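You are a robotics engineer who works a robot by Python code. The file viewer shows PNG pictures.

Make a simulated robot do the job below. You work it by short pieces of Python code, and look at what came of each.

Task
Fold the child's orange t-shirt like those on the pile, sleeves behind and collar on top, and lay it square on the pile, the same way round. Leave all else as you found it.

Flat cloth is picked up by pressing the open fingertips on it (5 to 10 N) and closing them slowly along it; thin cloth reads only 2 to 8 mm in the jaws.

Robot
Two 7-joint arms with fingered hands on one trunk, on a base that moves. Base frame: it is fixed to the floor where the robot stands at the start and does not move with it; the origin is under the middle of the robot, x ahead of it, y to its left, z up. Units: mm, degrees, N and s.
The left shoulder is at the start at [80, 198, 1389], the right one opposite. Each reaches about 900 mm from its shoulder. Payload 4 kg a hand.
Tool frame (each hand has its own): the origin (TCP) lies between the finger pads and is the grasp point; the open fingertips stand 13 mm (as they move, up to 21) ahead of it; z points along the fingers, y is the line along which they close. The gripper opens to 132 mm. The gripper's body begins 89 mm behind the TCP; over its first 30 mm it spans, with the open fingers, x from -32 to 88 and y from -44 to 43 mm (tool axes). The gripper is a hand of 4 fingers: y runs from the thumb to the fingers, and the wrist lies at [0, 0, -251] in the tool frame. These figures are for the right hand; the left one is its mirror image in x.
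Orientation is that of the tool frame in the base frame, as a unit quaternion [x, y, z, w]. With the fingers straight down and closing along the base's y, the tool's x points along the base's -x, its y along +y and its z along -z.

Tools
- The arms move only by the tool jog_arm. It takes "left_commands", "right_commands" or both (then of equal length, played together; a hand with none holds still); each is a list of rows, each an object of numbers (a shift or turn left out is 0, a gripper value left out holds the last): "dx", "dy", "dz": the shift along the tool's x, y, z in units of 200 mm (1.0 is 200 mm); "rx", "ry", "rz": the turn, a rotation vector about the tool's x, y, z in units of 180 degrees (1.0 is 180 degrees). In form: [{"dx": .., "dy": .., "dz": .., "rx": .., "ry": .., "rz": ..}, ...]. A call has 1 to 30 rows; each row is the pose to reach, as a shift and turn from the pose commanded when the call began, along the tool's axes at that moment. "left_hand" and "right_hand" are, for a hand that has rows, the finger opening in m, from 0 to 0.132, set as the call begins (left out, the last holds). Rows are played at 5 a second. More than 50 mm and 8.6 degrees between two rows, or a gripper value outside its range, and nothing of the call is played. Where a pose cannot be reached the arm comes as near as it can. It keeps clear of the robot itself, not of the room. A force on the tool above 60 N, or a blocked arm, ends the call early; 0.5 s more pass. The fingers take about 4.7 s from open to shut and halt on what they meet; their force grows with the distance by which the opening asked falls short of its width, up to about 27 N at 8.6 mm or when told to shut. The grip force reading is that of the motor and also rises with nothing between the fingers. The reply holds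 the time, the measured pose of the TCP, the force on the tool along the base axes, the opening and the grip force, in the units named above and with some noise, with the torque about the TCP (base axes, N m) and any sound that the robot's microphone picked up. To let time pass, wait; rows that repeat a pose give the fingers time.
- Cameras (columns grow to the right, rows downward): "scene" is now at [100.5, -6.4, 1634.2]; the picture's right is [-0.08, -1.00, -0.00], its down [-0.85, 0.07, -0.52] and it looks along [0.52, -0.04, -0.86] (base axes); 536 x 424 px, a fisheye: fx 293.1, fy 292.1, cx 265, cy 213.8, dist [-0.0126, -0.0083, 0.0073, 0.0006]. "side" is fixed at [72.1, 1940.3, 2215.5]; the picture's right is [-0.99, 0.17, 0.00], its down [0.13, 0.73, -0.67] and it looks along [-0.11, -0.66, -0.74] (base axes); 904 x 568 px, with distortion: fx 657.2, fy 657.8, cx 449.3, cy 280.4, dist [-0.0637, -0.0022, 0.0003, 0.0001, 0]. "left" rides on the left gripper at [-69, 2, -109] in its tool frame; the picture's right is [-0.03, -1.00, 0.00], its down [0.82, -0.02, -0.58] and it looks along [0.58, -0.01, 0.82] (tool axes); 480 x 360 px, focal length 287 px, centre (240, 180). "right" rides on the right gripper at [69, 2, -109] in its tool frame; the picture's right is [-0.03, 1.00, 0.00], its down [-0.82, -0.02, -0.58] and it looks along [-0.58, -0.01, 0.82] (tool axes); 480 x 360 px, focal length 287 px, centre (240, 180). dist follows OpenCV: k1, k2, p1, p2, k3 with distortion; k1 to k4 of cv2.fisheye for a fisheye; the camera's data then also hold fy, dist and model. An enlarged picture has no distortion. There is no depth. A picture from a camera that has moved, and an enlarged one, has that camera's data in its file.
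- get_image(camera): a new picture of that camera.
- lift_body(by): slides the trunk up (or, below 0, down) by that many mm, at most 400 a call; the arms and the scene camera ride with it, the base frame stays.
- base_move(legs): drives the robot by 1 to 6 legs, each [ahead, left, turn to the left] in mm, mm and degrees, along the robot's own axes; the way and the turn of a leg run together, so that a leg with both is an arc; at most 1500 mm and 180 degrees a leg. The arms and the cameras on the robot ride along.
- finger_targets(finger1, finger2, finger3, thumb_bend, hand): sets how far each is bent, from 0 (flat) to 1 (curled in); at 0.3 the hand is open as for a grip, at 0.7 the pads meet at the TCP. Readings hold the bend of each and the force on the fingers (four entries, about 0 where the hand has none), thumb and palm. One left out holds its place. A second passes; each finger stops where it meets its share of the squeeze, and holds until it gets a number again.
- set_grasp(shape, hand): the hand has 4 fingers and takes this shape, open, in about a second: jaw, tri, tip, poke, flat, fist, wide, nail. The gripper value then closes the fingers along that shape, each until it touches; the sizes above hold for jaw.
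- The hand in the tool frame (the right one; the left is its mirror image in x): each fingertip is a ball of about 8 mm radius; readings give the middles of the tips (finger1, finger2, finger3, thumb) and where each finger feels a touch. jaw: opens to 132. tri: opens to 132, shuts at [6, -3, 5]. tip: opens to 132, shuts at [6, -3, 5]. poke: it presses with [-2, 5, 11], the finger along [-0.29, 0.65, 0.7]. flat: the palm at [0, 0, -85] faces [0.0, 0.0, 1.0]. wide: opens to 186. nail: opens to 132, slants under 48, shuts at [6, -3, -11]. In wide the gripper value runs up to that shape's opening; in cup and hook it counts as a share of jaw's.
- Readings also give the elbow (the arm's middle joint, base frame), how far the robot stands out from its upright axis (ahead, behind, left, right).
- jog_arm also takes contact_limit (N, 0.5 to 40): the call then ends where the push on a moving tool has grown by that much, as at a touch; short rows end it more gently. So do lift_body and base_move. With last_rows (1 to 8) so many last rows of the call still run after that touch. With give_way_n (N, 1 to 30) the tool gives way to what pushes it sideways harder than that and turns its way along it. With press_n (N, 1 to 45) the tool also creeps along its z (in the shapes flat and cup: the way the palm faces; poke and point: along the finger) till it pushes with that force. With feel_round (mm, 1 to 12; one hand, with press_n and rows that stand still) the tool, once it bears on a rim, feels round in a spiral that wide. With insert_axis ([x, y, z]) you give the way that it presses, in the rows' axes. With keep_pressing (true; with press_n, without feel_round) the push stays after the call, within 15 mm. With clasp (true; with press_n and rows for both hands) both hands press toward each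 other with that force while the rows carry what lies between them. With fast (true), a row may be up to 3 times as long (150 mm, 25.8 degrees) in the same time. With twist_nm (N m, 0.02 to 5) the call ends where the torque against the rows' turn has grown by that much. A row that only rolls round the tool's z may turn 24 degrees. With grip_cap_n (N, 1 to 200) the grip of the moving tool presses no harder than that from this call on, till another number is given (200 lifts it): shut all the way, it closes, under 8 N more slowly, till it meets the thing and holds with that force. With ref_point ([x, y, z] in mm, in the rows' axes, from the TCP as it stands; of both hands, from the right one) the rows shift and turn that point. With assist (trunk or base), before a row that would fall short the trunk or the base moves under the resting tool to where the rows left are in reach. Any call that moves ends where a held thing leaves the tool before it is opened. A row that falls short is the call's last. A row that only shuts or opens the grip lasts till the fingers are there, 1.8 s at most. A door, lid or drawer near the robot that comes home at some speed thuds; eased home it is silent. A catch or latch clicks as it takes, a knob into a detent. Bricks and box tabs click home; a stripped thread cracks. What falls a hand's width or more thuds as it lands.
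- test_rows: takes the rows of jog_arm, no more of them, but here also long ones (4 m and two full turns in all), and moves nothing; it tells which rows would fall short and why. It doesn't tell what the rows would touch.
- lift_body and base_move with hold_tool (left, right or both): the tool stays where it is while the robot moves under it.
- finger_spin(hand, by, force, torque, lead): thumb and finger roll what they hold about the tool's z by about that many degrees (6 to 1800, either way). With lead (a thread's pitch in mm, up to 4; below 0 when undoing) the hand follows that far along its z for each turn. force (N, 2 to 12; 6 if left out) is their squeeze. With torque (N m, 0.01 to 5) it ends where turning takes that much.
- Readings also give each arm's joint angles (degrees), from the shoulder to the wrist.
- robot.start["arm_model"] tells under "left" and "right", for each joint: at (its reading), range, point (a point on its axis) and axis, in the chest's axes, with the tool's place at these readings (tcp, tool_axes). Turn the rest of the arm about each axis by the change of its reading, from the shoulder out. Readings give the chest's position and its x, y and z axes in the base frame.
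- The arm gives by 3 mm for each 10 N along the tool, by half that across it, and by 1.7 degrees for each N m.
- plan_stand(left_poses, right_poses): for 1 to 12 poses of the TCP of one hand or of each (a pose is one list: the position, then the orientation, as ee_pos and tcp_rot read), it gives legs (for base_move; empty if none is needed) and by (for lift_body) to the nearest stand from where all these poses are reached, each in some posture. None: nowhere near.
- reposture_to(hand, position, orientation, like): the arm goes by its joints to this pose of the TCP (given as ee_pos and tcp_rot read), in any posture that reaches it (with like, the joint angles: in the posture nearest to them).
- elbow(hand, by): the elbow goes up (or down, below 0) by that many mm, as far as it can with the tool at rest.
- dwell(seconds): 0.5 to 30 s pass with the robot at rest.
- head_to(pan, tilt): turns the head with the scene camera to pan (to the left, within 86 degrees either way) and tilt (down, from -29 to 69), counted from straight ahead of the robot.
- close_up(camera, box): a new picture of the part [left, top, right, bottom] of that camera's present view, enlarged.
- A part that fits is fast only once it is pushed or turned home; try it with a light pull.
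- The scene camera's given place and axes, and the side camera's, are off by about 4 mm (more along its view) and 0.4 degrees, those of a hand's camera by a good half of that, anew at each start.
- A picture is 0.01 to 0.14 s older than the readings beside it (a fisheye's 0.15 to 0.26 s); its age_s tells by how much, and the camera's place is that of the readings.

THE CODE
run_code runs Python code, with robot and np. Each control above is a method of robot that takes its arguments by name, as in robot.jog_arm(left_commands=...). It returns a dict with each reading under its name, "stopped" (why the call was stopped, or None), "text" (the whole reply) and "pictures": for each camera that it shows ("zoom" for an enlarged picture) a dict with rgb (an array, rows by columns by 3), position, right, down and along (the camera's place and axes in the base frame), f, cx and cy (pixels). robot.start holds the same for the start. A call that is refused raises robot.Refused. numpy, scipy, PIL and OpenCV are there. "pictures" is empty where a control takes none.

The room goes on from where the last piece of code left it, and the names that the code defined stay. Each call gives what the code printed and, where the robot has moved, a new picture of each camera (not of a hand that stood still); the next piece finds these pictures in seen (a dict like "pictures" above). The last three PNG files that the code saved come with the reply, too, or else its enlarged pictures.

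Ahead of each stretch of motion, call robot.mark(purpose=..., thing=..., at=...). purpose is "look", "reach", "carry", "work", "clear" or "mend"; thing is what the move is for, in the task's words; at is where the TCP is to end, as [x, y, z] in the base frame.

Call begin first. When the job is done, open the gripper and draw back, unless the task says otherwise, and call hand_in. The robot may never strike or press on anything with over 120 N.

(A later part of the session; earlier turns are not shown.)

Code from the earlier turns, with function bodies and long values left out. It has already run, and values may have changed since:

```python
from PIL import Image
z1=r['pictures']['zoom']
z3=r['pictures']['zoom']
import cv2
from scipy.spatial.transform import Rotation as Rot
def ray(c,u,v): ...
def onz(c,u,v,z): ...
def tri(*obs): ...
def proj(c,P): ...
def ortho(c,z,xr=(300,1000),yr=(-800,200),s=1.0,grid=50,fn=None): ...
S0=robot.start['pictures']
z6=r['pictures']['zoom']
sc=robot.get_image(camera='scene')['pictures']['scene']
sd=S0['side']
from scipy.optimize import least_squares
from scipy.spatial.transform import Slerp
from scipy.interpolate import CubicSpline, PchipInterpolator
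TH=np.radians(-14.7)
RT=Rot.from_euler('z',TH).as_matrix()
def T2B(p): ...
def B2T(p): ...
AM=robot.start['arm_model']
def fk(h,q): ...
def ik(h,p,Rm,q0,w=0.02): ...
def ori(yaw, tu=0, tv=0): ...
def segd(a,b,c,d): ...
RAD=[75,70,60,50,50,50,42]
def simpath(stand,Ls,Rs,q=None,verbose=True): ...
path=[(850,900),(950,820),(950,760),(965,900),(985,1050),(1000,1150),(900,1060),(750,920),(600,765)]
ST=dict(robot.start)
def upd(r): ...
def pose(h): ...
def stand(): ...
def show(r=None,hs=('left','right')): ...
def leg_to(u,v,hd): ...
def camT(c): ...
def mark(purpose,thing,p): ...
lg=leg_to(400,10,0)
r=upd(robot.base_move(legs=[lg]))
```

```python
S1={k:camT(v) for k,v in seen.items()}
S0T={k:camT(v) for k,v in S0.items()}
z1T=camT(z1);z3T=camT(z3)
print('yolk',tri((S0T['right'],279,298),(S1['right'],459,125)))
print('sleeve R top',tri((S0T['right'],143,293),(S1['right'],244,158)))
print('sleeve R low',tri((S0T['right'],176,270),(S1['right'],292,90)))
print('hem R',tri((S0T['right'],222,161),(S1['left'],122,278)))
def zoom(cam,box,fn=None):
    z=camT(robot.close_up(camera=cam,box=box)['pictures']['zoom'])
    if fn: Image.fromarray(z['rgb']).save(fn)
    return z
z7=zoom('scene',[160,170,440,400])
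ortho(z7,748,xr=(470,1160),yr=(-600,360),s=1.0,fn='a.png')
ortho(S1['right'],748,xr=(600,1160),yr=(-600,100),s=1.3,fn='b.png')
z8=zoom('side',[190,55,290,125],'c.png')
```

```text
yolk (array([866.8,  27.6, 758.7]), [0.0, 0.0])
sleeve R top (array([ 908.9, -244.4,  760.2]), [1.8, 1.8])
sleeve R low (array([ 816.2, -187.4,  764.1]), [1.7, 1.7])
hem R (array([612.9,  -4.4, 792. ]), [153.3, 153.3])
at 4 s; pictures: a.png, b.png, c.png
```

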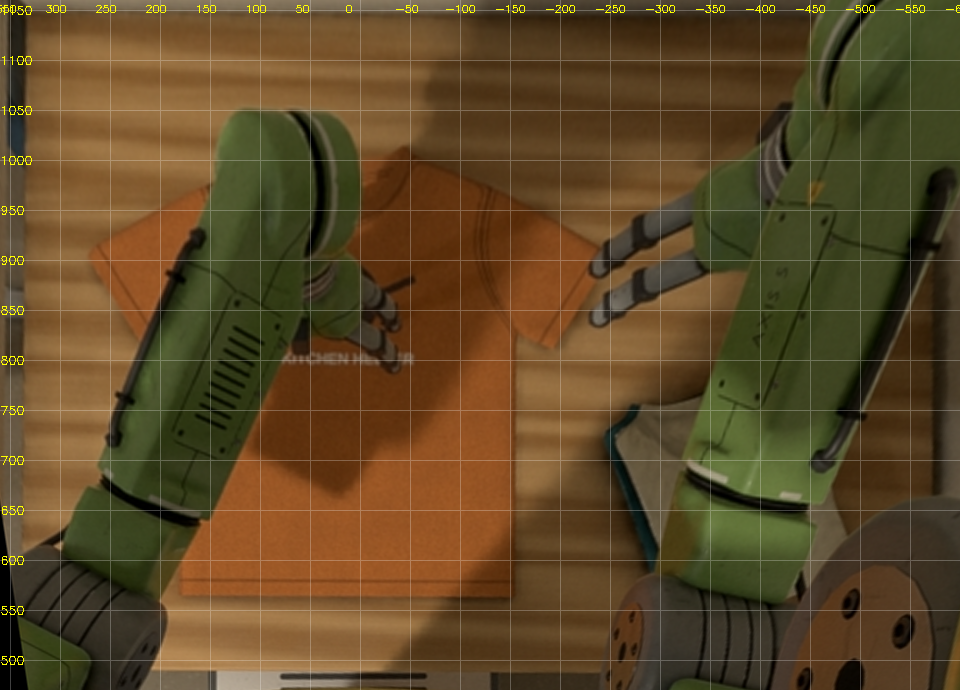

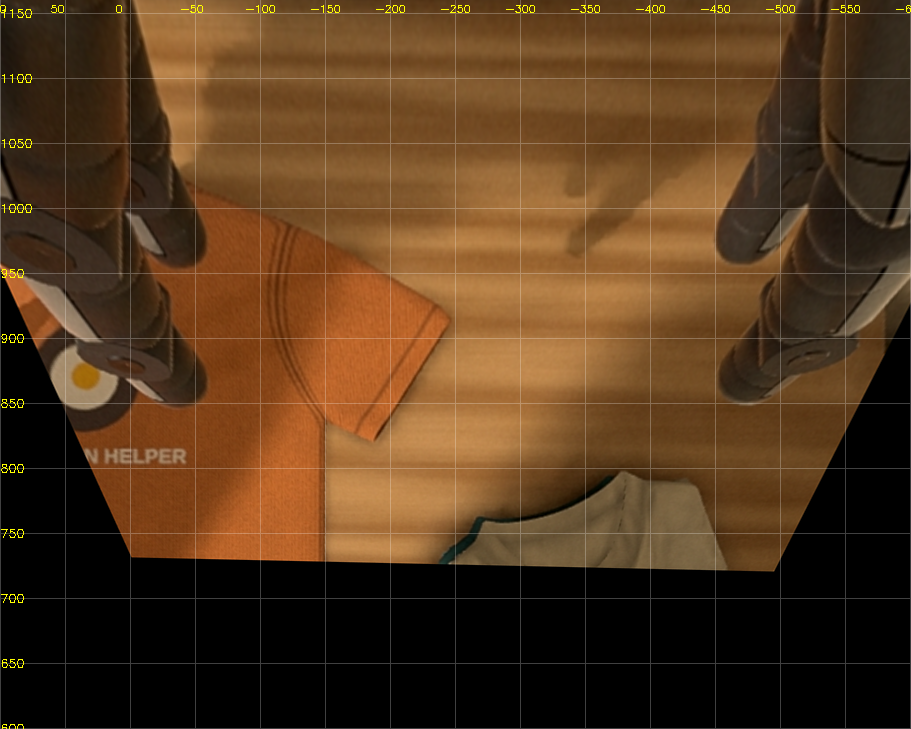

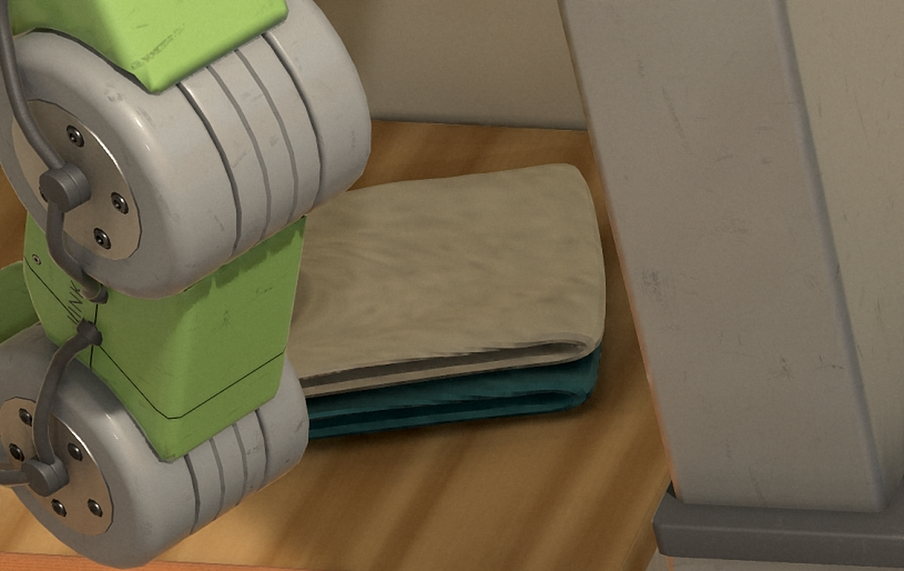

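```python
def rows_from(h,poses,base=None):
    p0,R0=base or pose(h);out=[]
    for p,R in poses:
        d=R0.T@(np.array(p,float)-p0)/200;rv=Rot.from_matrix(R0.T@R).as_rotvec()/np.pi
        out.append(dict(dx=float(d[0]),dy=float(d[1]),dz=float(d[2]),rx=float(rv[0]),ry=float(rv[1]),rz=float(rv[2])))
    return out
def plan(W,step=35,astep=7.0,ease=True,n=None):
    # W: {hand:[(p,R),...]} equal numbers of waypoints; starts from the present pose
    full={h:[pose(h)]+[(np.array(p,float),R) for p,R in w] for h,w in W.items()}
    m=len(next(iter(full.values())))
    seg=[max(max(np.linalg.norm(f[i+1][0]-f[i][0])/step,np.degrees(Rot.from_matrix(f[i][1].T@f[i+1][1]).magnitude())/astep,1e-3) for f in full.values()) for i in range(m-1)]
    t=np.r_[0,np.cumsum(seg)]
    N=n or int(np.ceil(t[-1]+(2 if ease else 0)))
    w=np.ones(N)
    if ease and N>=5: w[0]=w[-1]=.35;w[1]=w[-2]=.7
    s=np.cumsum(w)/w.sum()*t[-1];s=np.minimum(s,t[-1])
    out={}
    for h,f in full.items():
        P=PchipInterpolator(t,np.array([x[0] for x in f]))(s)
        Rs=Slerp(t,Rot.from_matrix([x[1] for x in f]))(s).as_matrix()
        out[h]=list(zip(P,Rs))
    return out
def play(P,gaps=None,test=False,**kw):
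    a={h+'_commands':rows_from(h,p) for h,p in P.items()}
    if test: return robot.test_rows(**a)['text']
    for h,g in (gaps or {}).items(): a[h+'_hand']=g/1000
    r=upd(robot.jog_arm(**a,**kw));return r
def check(P,verbose=False):
    n=len(next(iter(P.values())))
    L=P.get('left',[pose('left')]*n);R_=P.get('right',[pose('right')]*n)
    e,c,q=simpath(stand(),L,R_,q={h:np.array(ST[h+'_joint angles']) for h in('left','right')},verbose=verbose)
    print('rows',n,'ik err %.1f clr %.0f'%(e,c),np.round(q['left']),np.round(q['right']))
P=plan({'left':[((946,140,820),ori(24))],'right':[((946,-116,820),ori(-24))]})
check(P);print(play(P,test=True))
```

```text
rows 19 ik err 0.0 clr 156 [ -8.  20.   8.  63. 144. 111.  -4.] [ -9.  14.  23.  52. 146. 108.  -1.]
every row is in reach
left fingertips at the last pose, as now bent (base frame): [[873.0, -98.0, 816.0], [879.0, -133.0, 816.0], [1025.0, -110.0, 816.0], [1020.0, -74.0, 816.0]]
right fingertips at the last pose, as now bent (base frame): [[815.0, -319.0, 816.0], [838.0, -291.0, 816.0], [953.0, -384.0, 817.0], [931.0, -412.0, 817.0]]
at 4 s; pictures: scene, side
```

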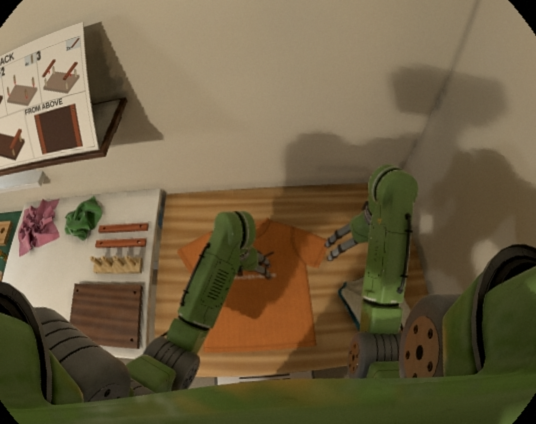

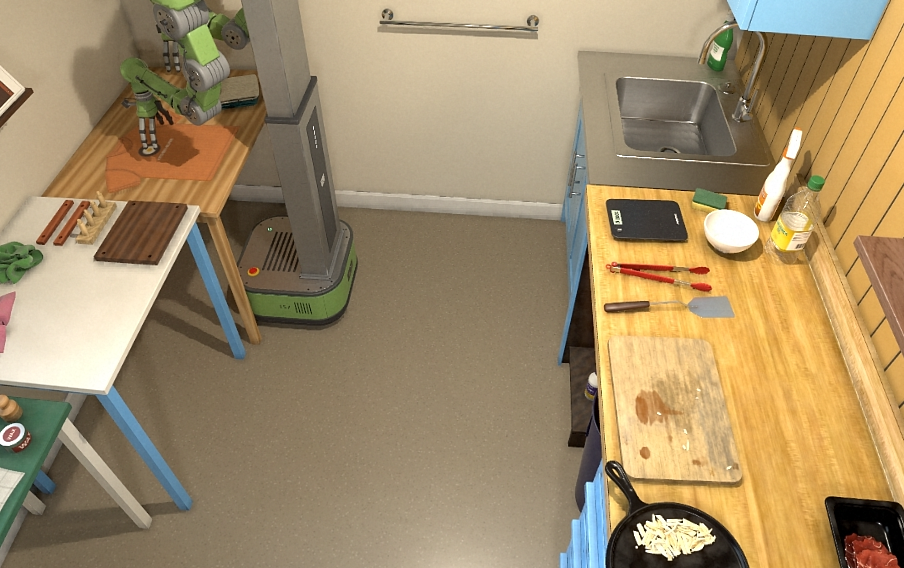

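```python
mark('reach','orange t-shirt',[946,140,820])
r=play(P,gaps={'left':46,'right':46});show(r)
print(ST['left_fingertips'],ST['right_fingertips'])
```

```text
stopped: None t 8.9
left T [944.6 140.8 820.9] z-axis [0.01, 0.0, -1.0] y-axis [-0.92, -0.4, -0.01] F [0.4, -1.3, -0.9] gap 46.4 grip 0.0 ff [0.0, 0.1, 0.0, 0.0, 0.1, 0.1] q [-8.6, 17.0, 12.7, 62.9, 142.9, 112.5, -4.7]
right T [ 944.6 -115.4  821.5] z-axis [0.0, -0.0, -1.0] y-axis [-0.91, 0.4, -0.0] F [1.0, 2.2, 1.7] gap 45.6 grip 0.0 ff [0.0, 0.1, 0.1, 0.0, 0.1, 0.0] q [-8.6, 9.6, 31.1, 48.4, 145.5, 107.7, -1.7]
stand [ 396.7    6.2    0.3 1385. ]
[[-17.7, 30.7, 5.0], [18.0, 31.4, 5.2], [17.8, -31.4, 5.2], [-17.9, -31.3, 4.9]] [[18.3, 31.2, 5.3], [-18.3, 31.4, 5.0], [-18.0, -30.9, 4.4], [17.6, -30.7, 5.0]]
at 9 s; pictures: scene, right, left, side
```

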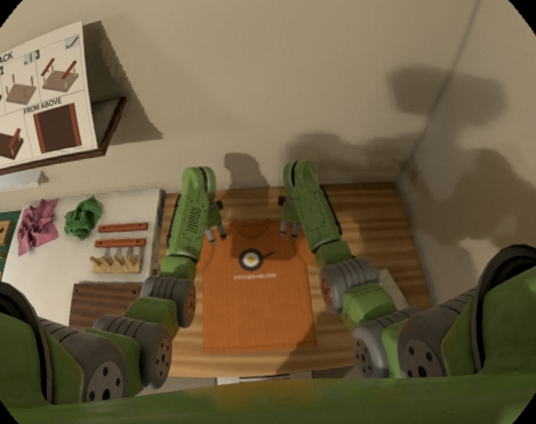

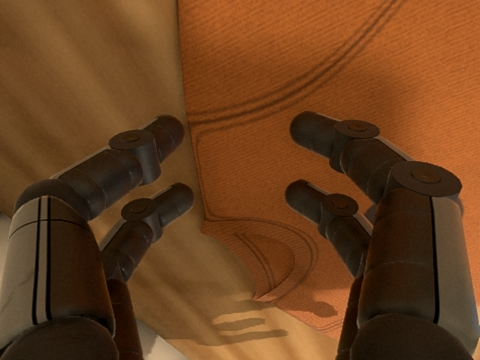

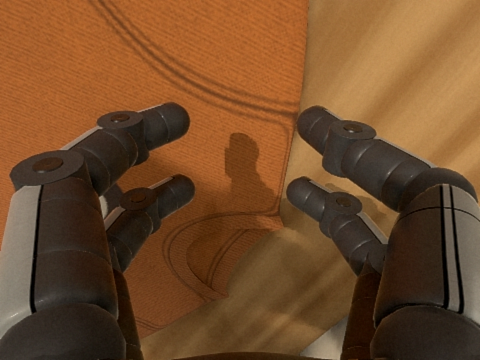

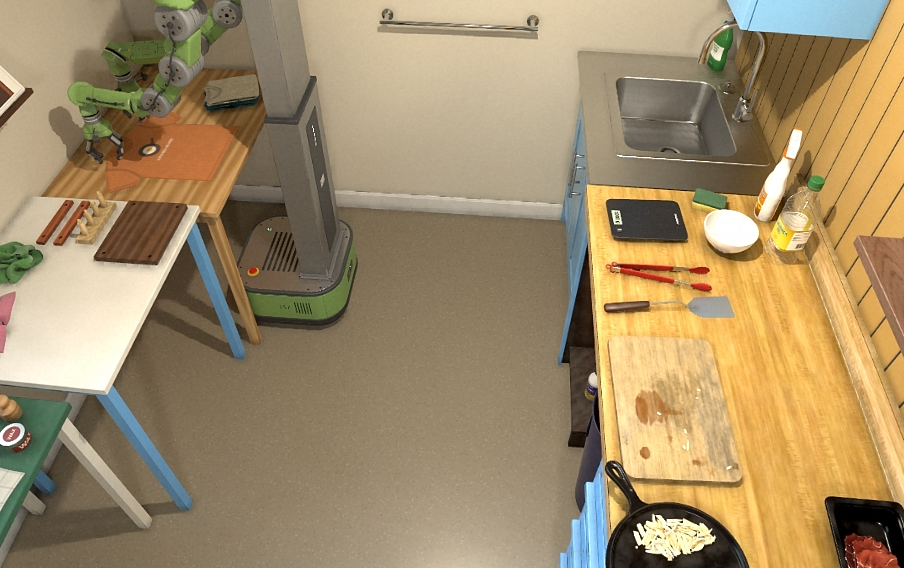

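```python
S2={k:camT(v) for k,v in seen.items()}
def tips(h,p=None,R=None,gap=None):
    if p is None: p,R=pose(h)
    t=np.array(ST[h+'_fingertips']) if gap is None else np.array([[18,gap/2+8,5],[-18,gap/2+8,5],[-18,-gap/2-8,5],[18,-gap/2-8,5]])
    return np.array(p)+t@R.T
def overlay(c,pts,z=None,scale=2):
    im=cv2.resize(np.ascontiguousarray(c['rgb']),None,fx=scale,fy=scale,interpolation=cv2.INTER_CUBIC)
    pts=np.array(pts,float)
    if z is not None: pts[:,2]=z
    for u,v in proj(c,pts): cv2.circle(im,(int((u+.5)*scale),int((v+.5)*scale)),6,(0,255,255),2)
    return im
print('collar R',tri((S2['right'],203,222),(S2['left'],217,299)))
print('collar L',tri((S2['right'],252,300),(S2['left'],282,228)))
print('shoulder R',tri((S2['right'],187,120),(S1['right'],329,198)))
Image.fromarray(np.hstack([overlay(S2['left'],tips('left'),755,1.5),overlay(S2['right'],tips('right'),755,1.5)])).save('a.png')
z9=zoom('side',[190,58,280,122],'b.png')
```

```text
collar R (array([1007.7,  -46.9,  764.2]), [1.8, 1.8])
collar L (array([1016.7,   67.2,  764.6]), [1.5, 1.5])
shoulder R (array([ 974. , -125. ,  768.7]), [2.1, 2.1])
at 9 s; pictures: a.png, b.png
```

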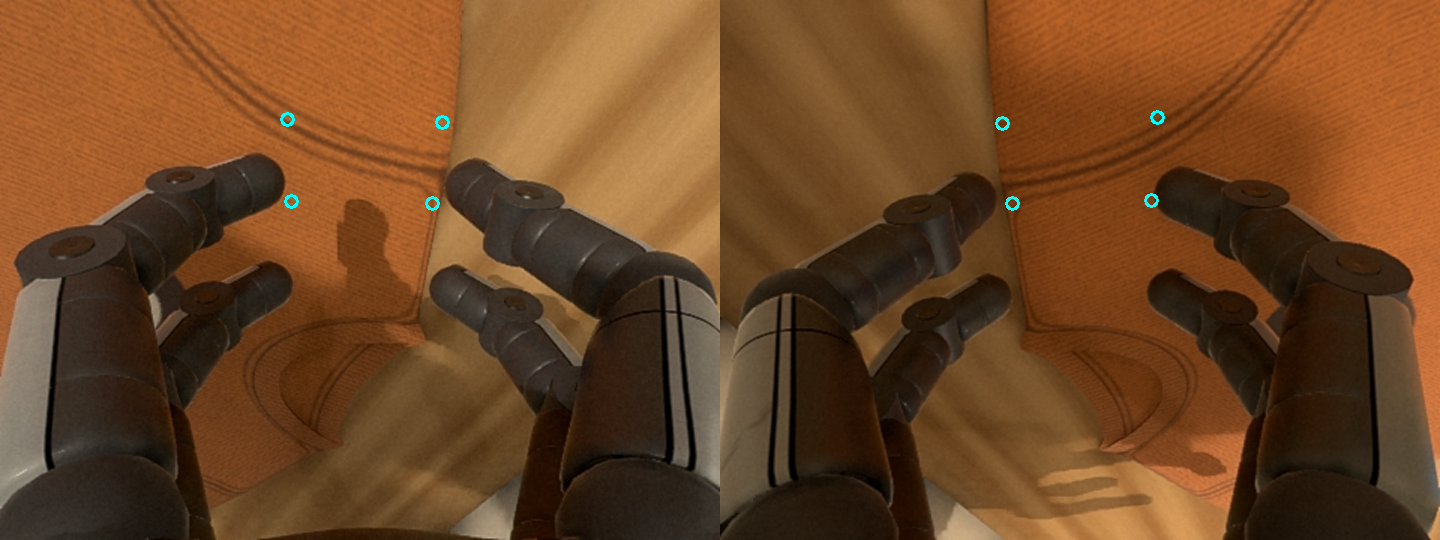

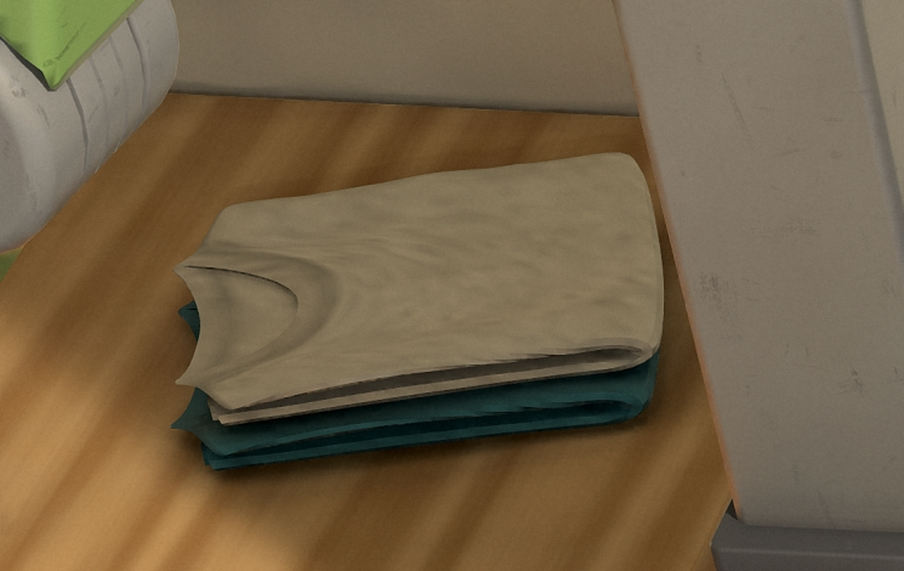

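```python
print('pile collarR',tri((z9,176,269),(S1['right'],131,72)))
print('pile collarL',tri((z9,176,383),(S1['right'],220,36)))
print('pile shR',tri((z9,226,206),(S1['right'],82,66)))
mark('reach','orange t-shirt',[945,140,770])
P=plan({'left':[((945,140,781),ori(24))],'right':[((945,-116,781),ori(-24))]},step=15)
r=play(P);show(r)
Z=[dict(dz=0.0)]
r=upd(robot.jog_arm(left_commands=Z*8,right_commands=Z*8,press_n=7));show(r);print(r['text'])
```

```text
pile collarR (array([ 784.7, -364.7,  783.7]), [2.0, 2.0])
pile collarL (array([ 751.7, -269. ,  784.7]), [2.8, 2.8])
pile shR (array([ 776.1, -412.3,  788.5]), [2.6, 2.6])
stopped: None t 10.2
left T [944.9 139.6 780.7] z-axis [-0.0, -0.0, -1.0] y-axis [-0.91, -0.41, 0.0] F [0.1, -0.8, 1.1] gap 46.4 grip 0.0 ff [0.1, 0.0, 0.0, 0.1, 0.1, 0.1] q [-8.5, 21.0, 7.2, 56.6, 148.4, 102.2, 0.5]
right T [ 944.8 -115.4  781.1] z-axis [-0.0, -0.0, -1.0] y-axis [-0.91, 0.41, 0.0] F [2.8, 2.0, 2.8] gap 45.6 grip 0.1 ff [0.0, 0.0, 0.0, 0.1, 0.0, 0.0] q [-8.6, 14.3, 23.7, 44.1, 149.8, 98.5, 3.1]
stand [ 396.6    6.1    0.3 1384.9]
stopped: None t 12.3
left T [945.2 139.6 776. ] z-axis [-0.0, -0.0, -1.0] y-axis [-0.91, -0.41, 0.0] F [-0.1, -0.6, 6.7] gap 45.6 grip 0.2 ff [0.1, 0.0, 0.1, 0.1, 0.1, 0.0] q [-8.4, 22.0, 6.3, 55.2, 149.3, 100.5, 1.2]
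right T [ 944.7 -115.4  776. ] z-axis [-0.0, 0.0, -1.0] y-axis [-0.91, 0.41, 0.0] F [2.0, 1.7, 6.7] gap 45.6 grip 0.0 ff [0.1, 0.1, 0.1, 0.0, 0.0, 0.0] q [-8.5, 15.5, 22.3, 43.0, 150.6, 96.9, 3.7]
stand [ 396.6    6.1    0.3 1385. ]
time: 12.3
left_ee_pos: [949.7, -104.8, 776.0]
left_tcp_rot: [0.763, -0.647, 0.0, 0.002]
left_wrist_force: [-0.1, -0.6, 6.7]
left_mean force: [-0.13, -0.37, 4.35]
left_ft_torque: [-0.02, 0.12, -0.15]
left_finger_gap: 45.6
left_grip_force: 0.2
left_shape: jaw
left_bend: [0.56, 0.56, 0.56, 0.56]
left_finger forces: [0.1, 0.0, 0.1, 0.1, 0.1, 0.0]
left_fingertips: [[-17.7, 30.7, 5.0], [18.0, 31.4, 5.2], [18.1, -31.1, 5.2], [-17.9, -31.3, 4.9]]
left_joint angles: [-8.4, 22.0, 6.3, 55.2, 149.3, 100.5, 1.2]
left_elbow: [673.0, 13.0, 1099.0]
right_ee_pos: [884.5, -351.4, 776.0]
right_tcp_rot: [-0.43, 0.903, 0.001, 0.0]
right_wrist_force: [2.0, 1.7, 6.7]
right_mean force: [2.78, 2.03, 4.09]
right_ft_torque: [-0.19, 0.6, -0.03]
right_finger_gap: 45.6
right_grip_force: 0.0
right_shape: jaw
right_bend: [0.56, 0.56, 0.56, 0.56]
right_finger forces: [0.1, 0.1, 0.1, 0.0, 0.0, 0.0]
right_fingertips: [[18.3, 31.2, 5.3], [-18.3, 31.4, 5.0], [-18.0, -30.9, 4.4], [17.6, -30.7, 5.0]]
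right_joint angles: [-8.5, 15.5, 22.3, 43.0, 150.6, 96.9, 3.7]
right_elbow: [589.0, -321.0, 1113.0]
left joints allow a turn about the tool's z of: [170.0, -170.0]
right joints allow a turn about the tool's z of: [170.0, -180.0]
trunk travel left (down, up): [-798.0, 42.0]
robot x, y, heading: [385.2, -94.7, -14.4]
stands out: [620.0, 280.0, 280.0, 280.0]
chest position: [388.0, -91.8, 1385.0]
chest axes: [[0.9685, -0.2492, -0.0015], [0.2492, 0.9685, 0.0001], [0.0015, -0.0005, 1.0]]
head pan, tilt: [-4.7, 58.7]
at 12 s; pictures: scene, right, left, side
```

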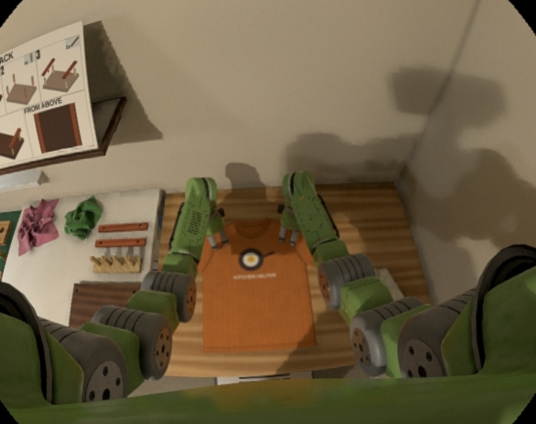

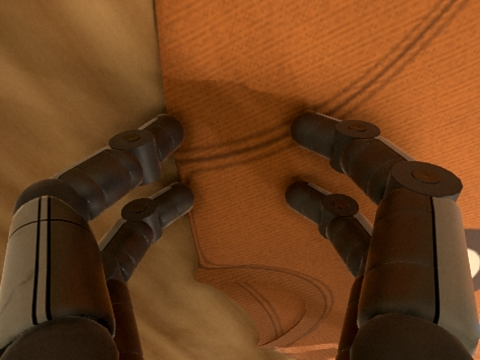

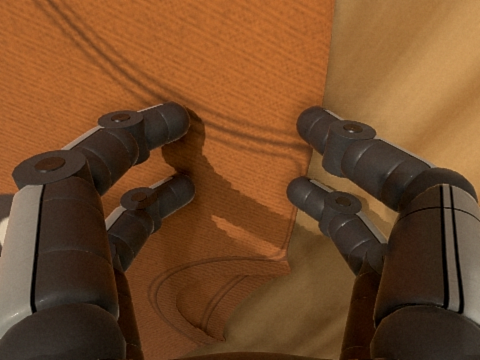

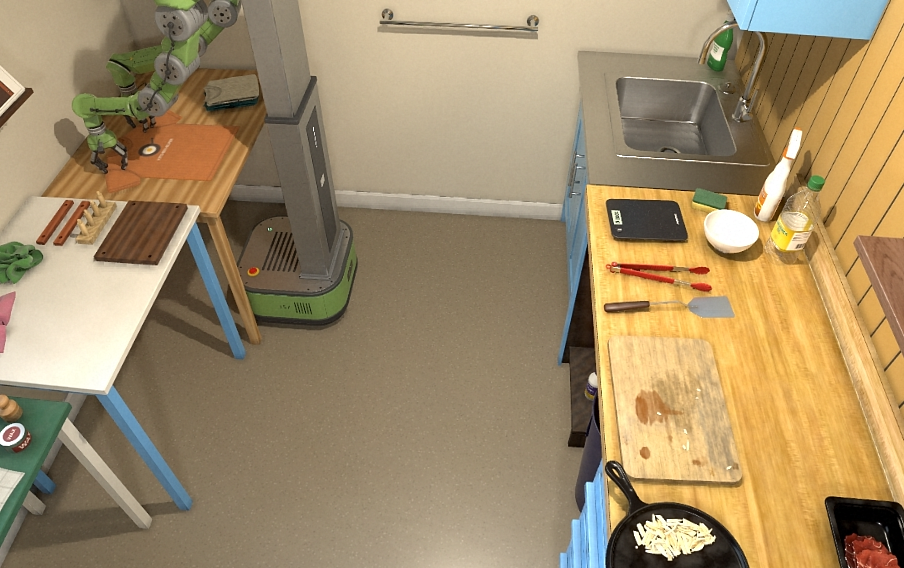

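```python
mark('work','orange t-shirt',[945,140,775])
r=upd(robot.jog_arm(left_commands=Z*11,right_commands=Z*11,press_n=7,left_hand=0.0,right_hand=0.0));show(r)
print(ST['left_fingertips'],ST['right_fingertips'])
```

```text
stopped: None t 16.9
left T [945.7 138.6 777. ] z-axis [0.0, -0.0, -1.0] y-axis [-0.91, -0.41, 0.0] F [-0.4, -2.5, 5.5] gap 0.0 grip 26.3 ff [0.0, 0.0, 0.1, 0.1, 0.0, 0.1] q [-8.5, 22.0, 6.4, 55.3, 149.2, 100.6, 1.3]
right T [ 944.9 -115.1  777. ] z-axis [-0.0, 0.0, -1.0] y-axis [-0.91, 0.41, 0.0] F [2.1, 2.8, 7.2] gap 0.0 grip 27.0 ff [0.0, 0.0, 0.0, 0.0, 0.1, 0.0] q [-8.4, 15.4, 22.4, 43.1, 150.7, 97.1, 3.5]
stand [ 396.6    6.1    0.3 1385. ]
[[-17.4, 10.7, 5.5], [17.7, 12.4, 5.8], [17.8, -3.1, 5.8], [-19.8, -5.3, 6.2]] [[18.1, 13.8, 5.9], [-18.0, 10.4, 6.4], [-17.5, -5.4, 5.7], [18.5, -1.7, 6.2]]
at 17 s; pictures: scene, right, left, side
```

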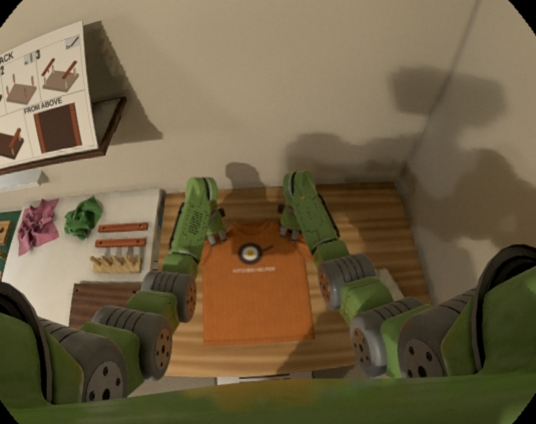

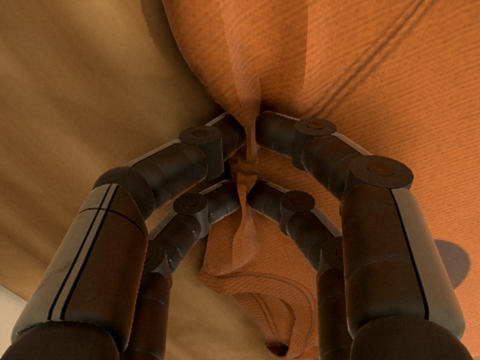

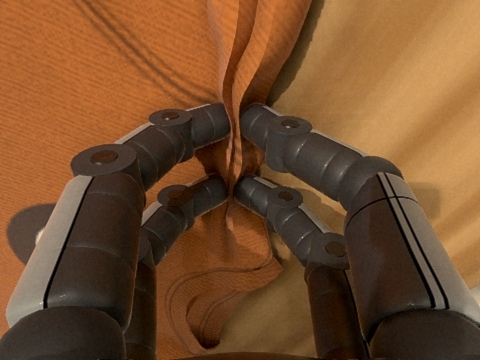

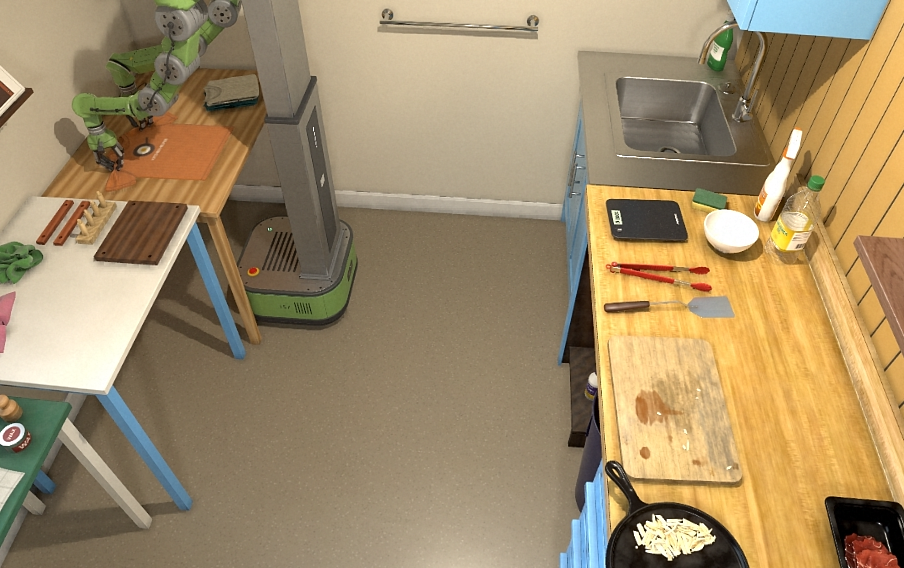

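```python
ZT=763
def two(u,z,vc,half,yaw,tv=0,tu=0): return ((u,vc+half,z),ori(yaw,tu,tv)),((u,vc-half,z),ori(-yaw,tu,-tv))
def LR(ws): return {'left':[w[0] for w in ws],'right':[w[1] for w in ws]}
P=plan(LR([two(948,850,13,127,18),two(970,1020,20,127,2),two(992,1150,27,127,-8)]),step=24)
check(P);print(play(P,test=True))
mark('work','orange t-shirt',[992,154,1150])
r=play(P);show(r)
z=zoom('side',[20,0,260,200],'a.png')
```

```text
rows 18 ik err 0.0 clr 154 [ -6.  25.  72.  20. 108. 162. -75.] [-10.  27.  75.  14. 114. 155. -64.]
every row is in reach
left fingertips at the last pose, as now bent (base frame): [[996.0, -82.0, 1141.0], [980.0, -114.0, 1141.0], [995.0, -120.0, 1141.0], [1011.0, -87.0, 1141.0]]
right fingertips at the last pose, as now bent (base frame): [[919.0, -365.0, 1141.0], [927.0, -329.0, 1141.0], [943.0, -331.0, 1141.0], [934.0, -367.0, 1141.0]]
stopped: None t 21.0
left T [ 992.9  154.4 1147.6] z-axis [-0.0, 0.0, -1.0] y-axis [-0.99, 0.14, 0.0] F [-0.5, -1.0, 0.2] gap 0.0 grip 27.0 ff [0.0, 0.0, 0.1, 0.2, 0.0, 0.2] q [-6.2, 23.5, 72.1, 22.8, 104.5, 165.2, -77.5]
right T [ 992.7  -99.1 1147.2] z-axis [-0.0, -0.0, -1.0] y-axis [-0.99, -0.14, 0.0] F [0.7, 1.8, 0.4] gap 0.0 grip 27.2 ff [0.0, 0.1, 0.1, 0.0, 0.0, 0.1] q [-9.6, 24.4, 75.0, 16.7, 112.0, 156.8, -65.7]
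stand [ 396.6    6.1    0.3 1389. ]
at 21 s; pictures: scene, right, left, side, a.png
```

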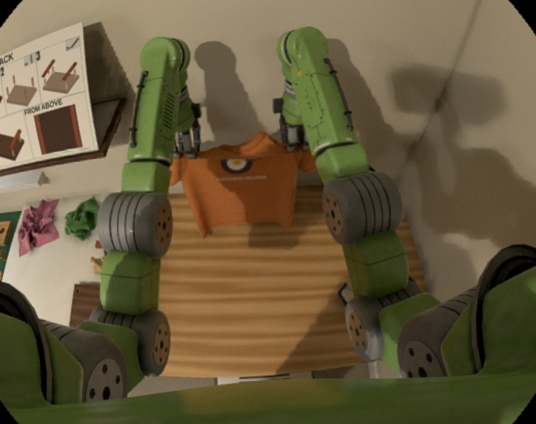

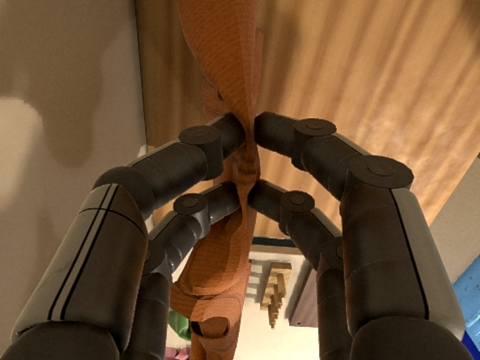

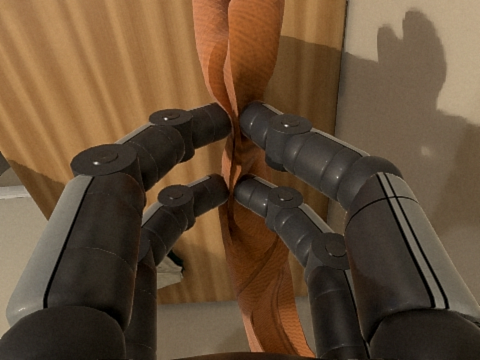

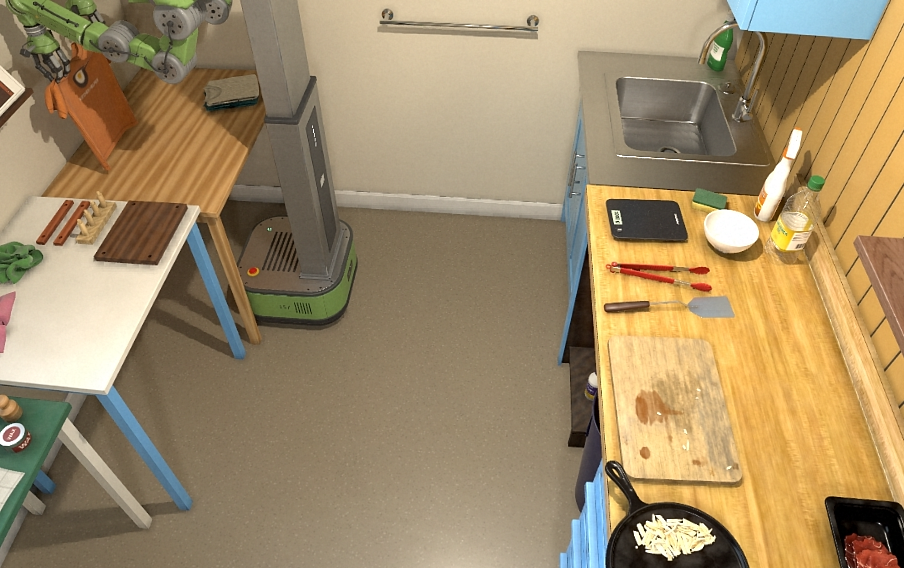

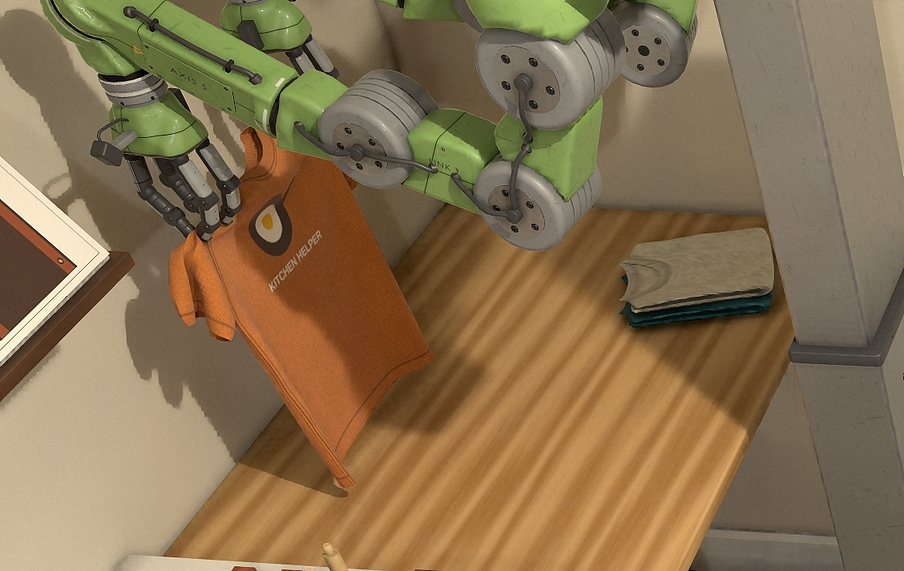

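```python
ws=[two(930,1117,27,127,-10,tu=-10),two(850,1062,27,127,-12,tu=-14),two(750,962,27,127,-16,tu=-12),two(665,860,27,127,-20,tu=-6),two(615,800,27,127,-22,tu=-2),two(592,784,27,127,-23,tu=0)]
P=plan(LR(ws),step=22)
check(P,True);print(play(P,test=True))
```

```text
[ 986.  154. 1145.] [ 986.  -99. 1144.] err 0 0 clr 152 [ -6.  21.  73.  24. 107. 162. -75.] [-10.  22.  75.  19. 113. 156. -65.] elb z 1282 1291
[ 972.  154. 1138.] [ 972. -100. 1138.] err 0 0 clr 152 [ -6.  13.  78.  30. 108. 161. -75.] [-10.  14.  80.  24. 113. 155. -65.] elb z 1265 1275
[ 952.  154. 1129.] [ 952. -100. 1129.] err 0 0 clr 153 [ -7.   3.  82.  39. 108. 160. -74.] [-11.   3.  85.  33. 114. 154. -63.] elb z 1241 1252
[ 933.  154. 1119.] [ 933. -100. 1119.] err 0 0 clr 154 [ -7.  -7.  83.  50. 110. 158. -73.] [-12.  -7.  87.  43. 115. 151. -62.] elb z 1217 1229
[ 914.  154. 1108.] [ 914. -100. 1108.] err 0 0 clr 154 [ -8. -14.  83.  57. 111. 157. -72.] [-13. -15.  88.  51. 116. 150. -60.] elb z 1201 1214
[ 896.  154. 1096.] [ 896. -100. 1096.] err 0 0 clr 154 [ -8. -20.  82.  64. 112. 156. -71.] [-13. -21.  88.  57. 116. 149. -59.] elb z 1186 1200
[ 878.  154. 1083.] [ 878. -100. 1083.] err 0 0 clr 154 [ -9. -25.  80.  72. 113. 154. -69.] [-14. -27.  87.  65. 118. 147. -57.] elb z 1172 1186
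[ 860.  154. 1070.] [ 860. -100. 1070.] err 0 0 clr 154 [ -9. -29.  78.  79. 115. 151. -67.] [-15. -32.  85.  72. 119. 144. -55.] elb z 1158 1174
[ 844.  154. 1057.] [ 844. -100. 1057.] err 0 0 clr 154 [-10. -33.  74.  85. 117. 149. -65.] [-16. -37.  82.  78. 120. 142. -53.] elb z 1146 1163
[ 827.  154. 1042.] [ 827. -100. 1042.] err 0 0 clr 154 [-10. -36.  72.  90. 118. 147. -64.] [-17. -40.  80.  82. 122. 140. -52.] elb z 1138 1155
[ 812.  154. 1027.] [ 812. -100. 1027.] err 0 0 clr 154 [-11. -38.  68.  94. 120. 145. -62.] [-18. -43.  77.  86. 123. 138. -50.] elb z 1130 1148
[ 796.  154. 1012.] [ 796. -100. 1012.] err 0 0 clr 154 [-11. -40.  65.  98. 122. 142. -60.] [-19. -45.  74.  90. 125. 135. -48.] elb z 1123 1141
[781. 154. 996.] [ 781. -100.  996.] err 0 0 clr 154 [-12. -42.  61. 102. 125. 138. -57.] [-20. -47.  71.  93. 127. 133. -45.] elb z 1117 1135
[766. 154. 980.] [ 766. -100.  980.] err 0 0 clr 154 [-12. -44.  57. 105. 127. 135. -55.] [-21. -49.  67.  96. 129. 129. -42.] elb z 1113 1131
[751. 154. 964.] [ 751. -100.  964.] err 0 0 clr 154 [-13. -45.  53. 108. 130. 131. -52.] [-22. -50.  64.  99. 131. 126. -40.] elb z 1109 1127
[737. 154. 947.] [ 737. -100.  947.] err 0 0 clr 154 [-14. -46.  50. 109. 132. 128. -50.] [-23. -52.  61. 100. 133. 123. -38.] elb z 1108 1125
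[723. 154. 931.] [ 723. -100.  931.] err 0 0 clr 154 [-14. -47.  47. 110. 134. 125. -48.] [-24. -53.  58. 101. 135. 121. -35.] elb z 1107 1123
[709. 154. 914.] [ 709. -100.  914.] err 0 0 clr 154 [-15. -48.  44. 111. 136. 121. -46.] [-25. -53.  55. 102. 136. 118. -33.] elb z 1107 1122
[695. 154. 897.] [ 695. -100.  897.] err 0 0 clr 154 [-15. -49.  42. 111. 138. 118. -44.] [-26. -54.  53. 102. 138. 115. -31.] elb z 1108 1121
[681. 154. 880.] [ 681. -100.  880.] err 0 0 clr 154 [-16. -50.  39. 111. 140. 115. -42.] [-27. -54.  50. 102. 140. 112. -29.] elb z 1109 1121
[668. 154. 863.] [ 668. -100.  863.] err 0 0 clr 154 [-17. -50.  37. 111. 142. 112. -39.] [-29. -54.  48. 102. 142. 109. -26.] elb z 1110 1120
[654. 154. 846.] [ 654. -100.  846.] err 0 0 clr 154 [-18. -50.  34. 110. 144. 108. -37.] [-30. -54.  45. 101. 144. 107. -24.] elb z 1111 1120
[641. 154. 828.] [ 641. -100.  828.] err 0 0 clr 154 [-19. -50.  32. 109. 146. 105. -35.] [-31. -54.  43. 100. 145. 104. -22.] elb z 1111 1119
[627. 154. 811.] [ 627. -100.  811.] err 0 0 clr 154 [-20. -50.  30. 108. 147. 102. -33.] [-33. -54.  41.  99. 147. 101. -19.] elb z 1112 1118
[611. 154. 797.] [ 611. -100.  797.] err 0 0 clr 154 [-22. -51.  28. 107. 149. 100. -32.] [-35. -54.  39.  98. 149.  99. -17.] elb z 1114 1118
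[599. 154. 788.] [ 599. -100.  788.] err 0 0 clr 154 [-23. -51.  27. 106. 150.  98. -30.] [-37. -54.  38.  98. 150.  98. -15.] elb z 1115 1119
[592. 154. 784.] [ 592. -100.  784.] err 0 0 clr 154 [-24. -51.  27. 106. 150.  98. -30.] [-38. -54.  37.  97. 151.  97. -14.] elb z 1116 1119
rows 27 ik err 0.0 clr 152 [-24. -51.  27. 106. 150.  98. -30.] [-38. -54.  37.  97. 151.  97. -14.]
every row is in reach
left fingertips at the last pose, as now bent (base frame): [[613.0, 20.0, 778.0], [589.0, -7.0, 778.0], [602.0, -17.0, 778.0], [627.0, 12.0, 778.0]]
right fingertips at the last pose, as now bent (base frame): [[537.0, -268.0, 778.0], [535.0, -232.0, 777.0], [551.0, -229.0, 777.0], [552.0, -266.0, 777.0]]
at 24 s; pictures: scene, side
```

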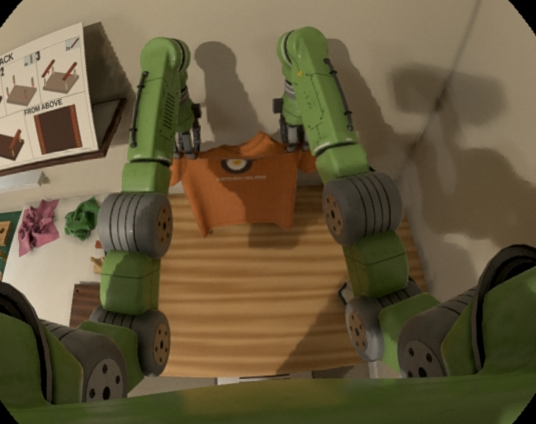

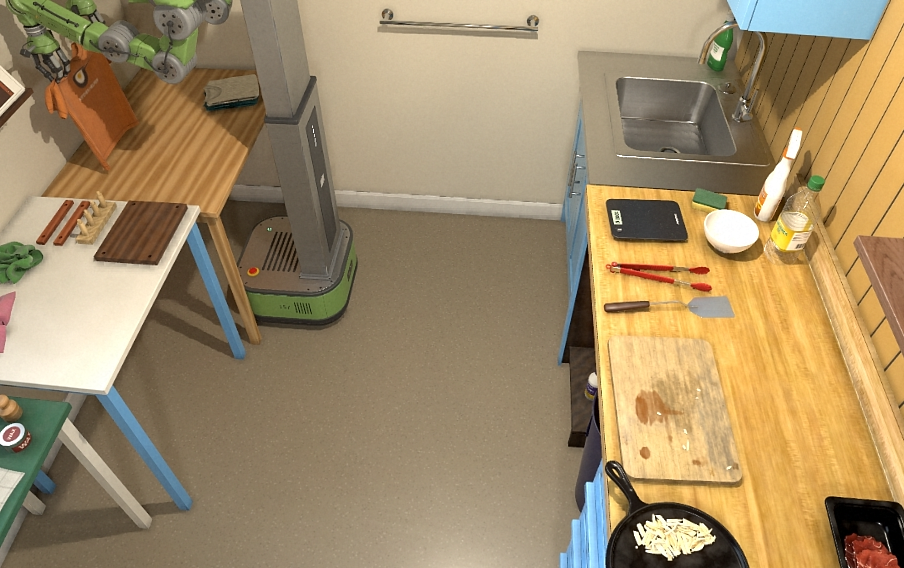

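```python
mark('work','orange t-shirt',[592,154,784])
P1=plan(LR([ws[0],ws[1],two(780,995,27,127,-15,tu=-13)]),step=22)
r=play(P1);show(r)
z=zoom('side',[60,30,280,200],'a.png')
```

```text
stopped: None t 27.0
left T [778.5 154.2 994.7] z-axis [0.22, -0.0, -0.97] y-axis [-0.94, 0.26, -0.22] F [-1.4, -1.3, 1.3] gap 0.0 grip 27.3 ff [0.1, 0.1, 0.1, 0.1, 0.1, 0.1] q [-12.5, -49.7, 69.6, 97.0, 129.3, 131.4, -51.7]
right T [ 779.7 -100.9  994.8] z-axis [0.23, 0.01, -0.97] y-axis [-0.94, -0.26, -0.22] F [3.2, 2.4, 1.9] gap 0.0 grip 26.4 ff [0.0, 0.1, 0.1, 0.1, 0.0, 0.0] q [-18.9, -55.3, 79.6, 88.6, 132.1, 125.1, -40.9]
stand [ 396.6    6.1    0.3 1387.8]
at 27 s; pictures: scene, right, left, side, a.png
```

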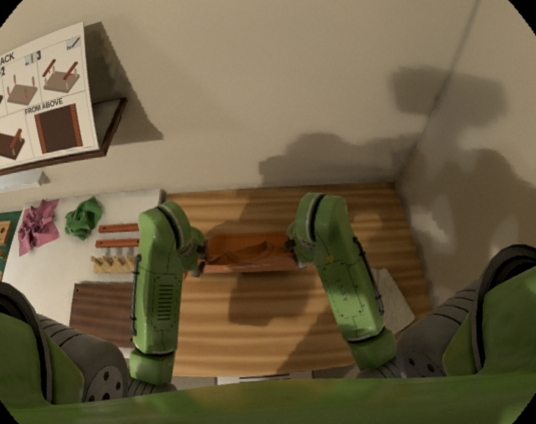

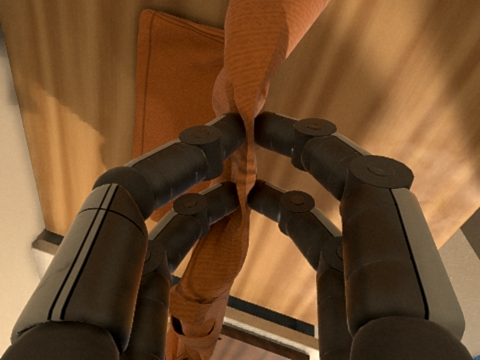

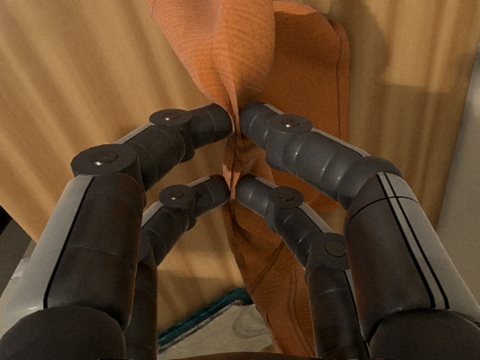

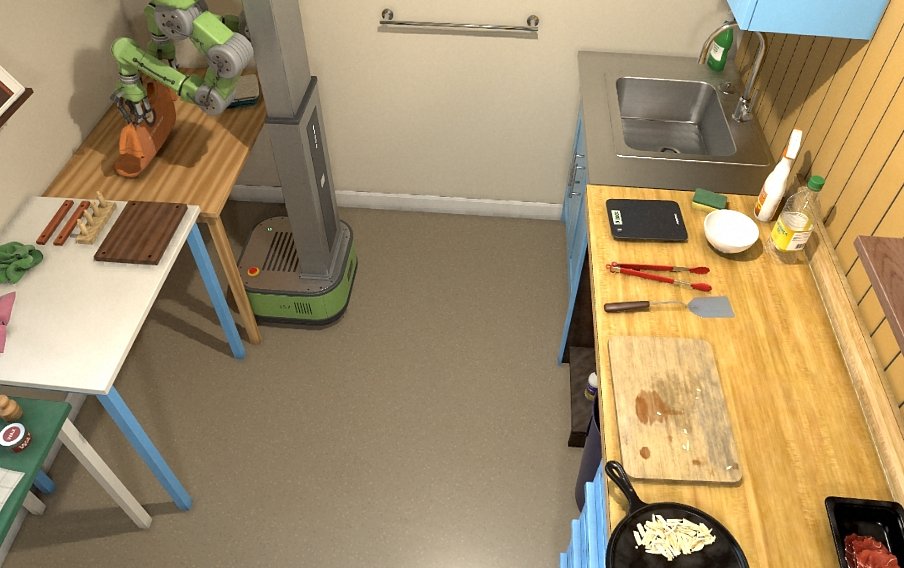

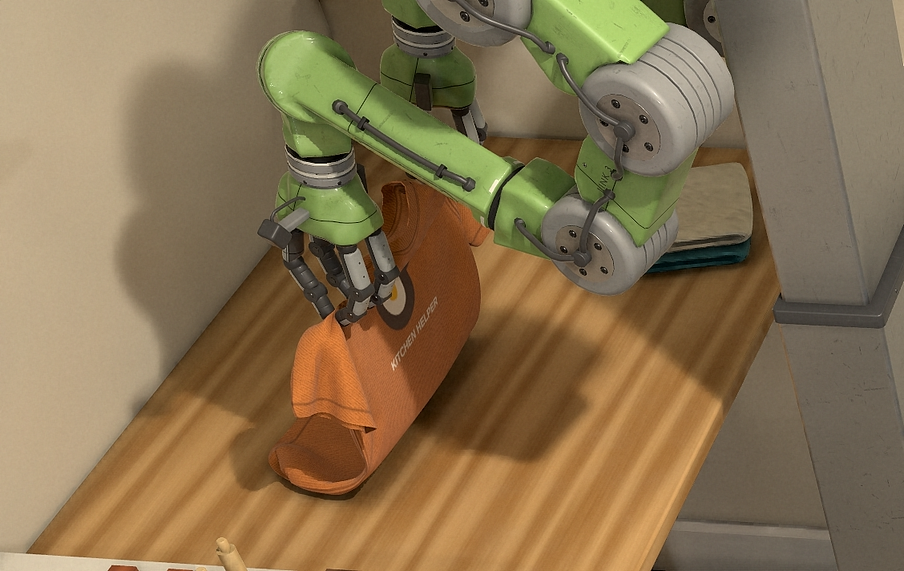

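```python
za=zoom('side',[100,115,180,185],'a.png')
zb=zoom('left',[240,0,400,120],'b.png')
S3={k:camT(v) for k,v in seen.items()}
print(onz(S3['right'],143,10,ZT+3),onz(S3['right'],134,160,ZT+3),onz(S3['left'],349,45,ZT+3),onz(S3['left'],349,130,ZT+3))
```

```text
[ 950.3 -111.5  766. ] [956.2  92.  766. ] [960.6 124.5 766. ] [957.8  11.4 766. ]
at 29 s; pictures: a.png, b.png
```

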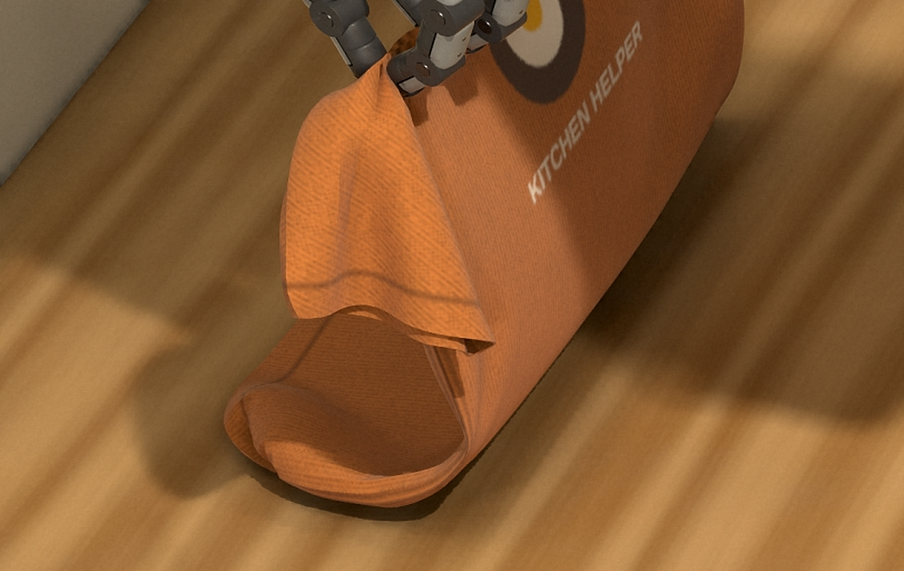

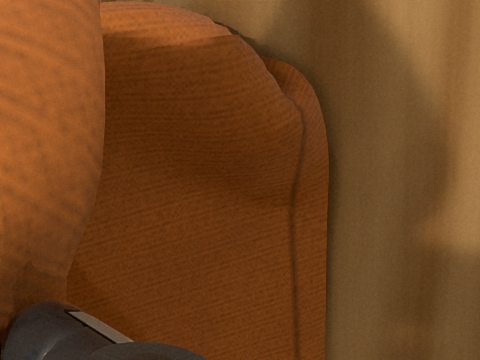

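```python
P2=plan(LR(ws[2:]),step=20)
r=play(P2);show(r)
z=zoom('side',[80,60,280,210],'a.png')
```

```text
stopped: None t 33.2
left T [591.4 154.1 784.6] z-axis [0.0, 0.0, -1.0] y-axis [-0.92, 0.39, -0.0] F [0.3, -1.8, 0.9] gap 0.0 grip 27.2 ff [0.0, 0.1, 0.1, 0.0, 0.0, 0.0] q [-25.4, -55.5, 33.5, 102.9, 150.3, 96.9, -27.0]
right T [ 591.3 -101.6  784.7] z-axis [0.0, 0.0, -1.0] y-axis [-0.92, -0.39, -0.0] F [2.6, 3.5, 1.4] gap 0.0 grip 27.1 ff [0.1, 0.0, 0.0, 0.0, 0.0, 0.0] q [-37.0, -53.5, 34.6, 101.0, 149.8, 98.4, -15.8]
stand [ 396.6    6.1    0.3 1384.1]
at 33 s; pictures: scene, right, left, side, a.png
```

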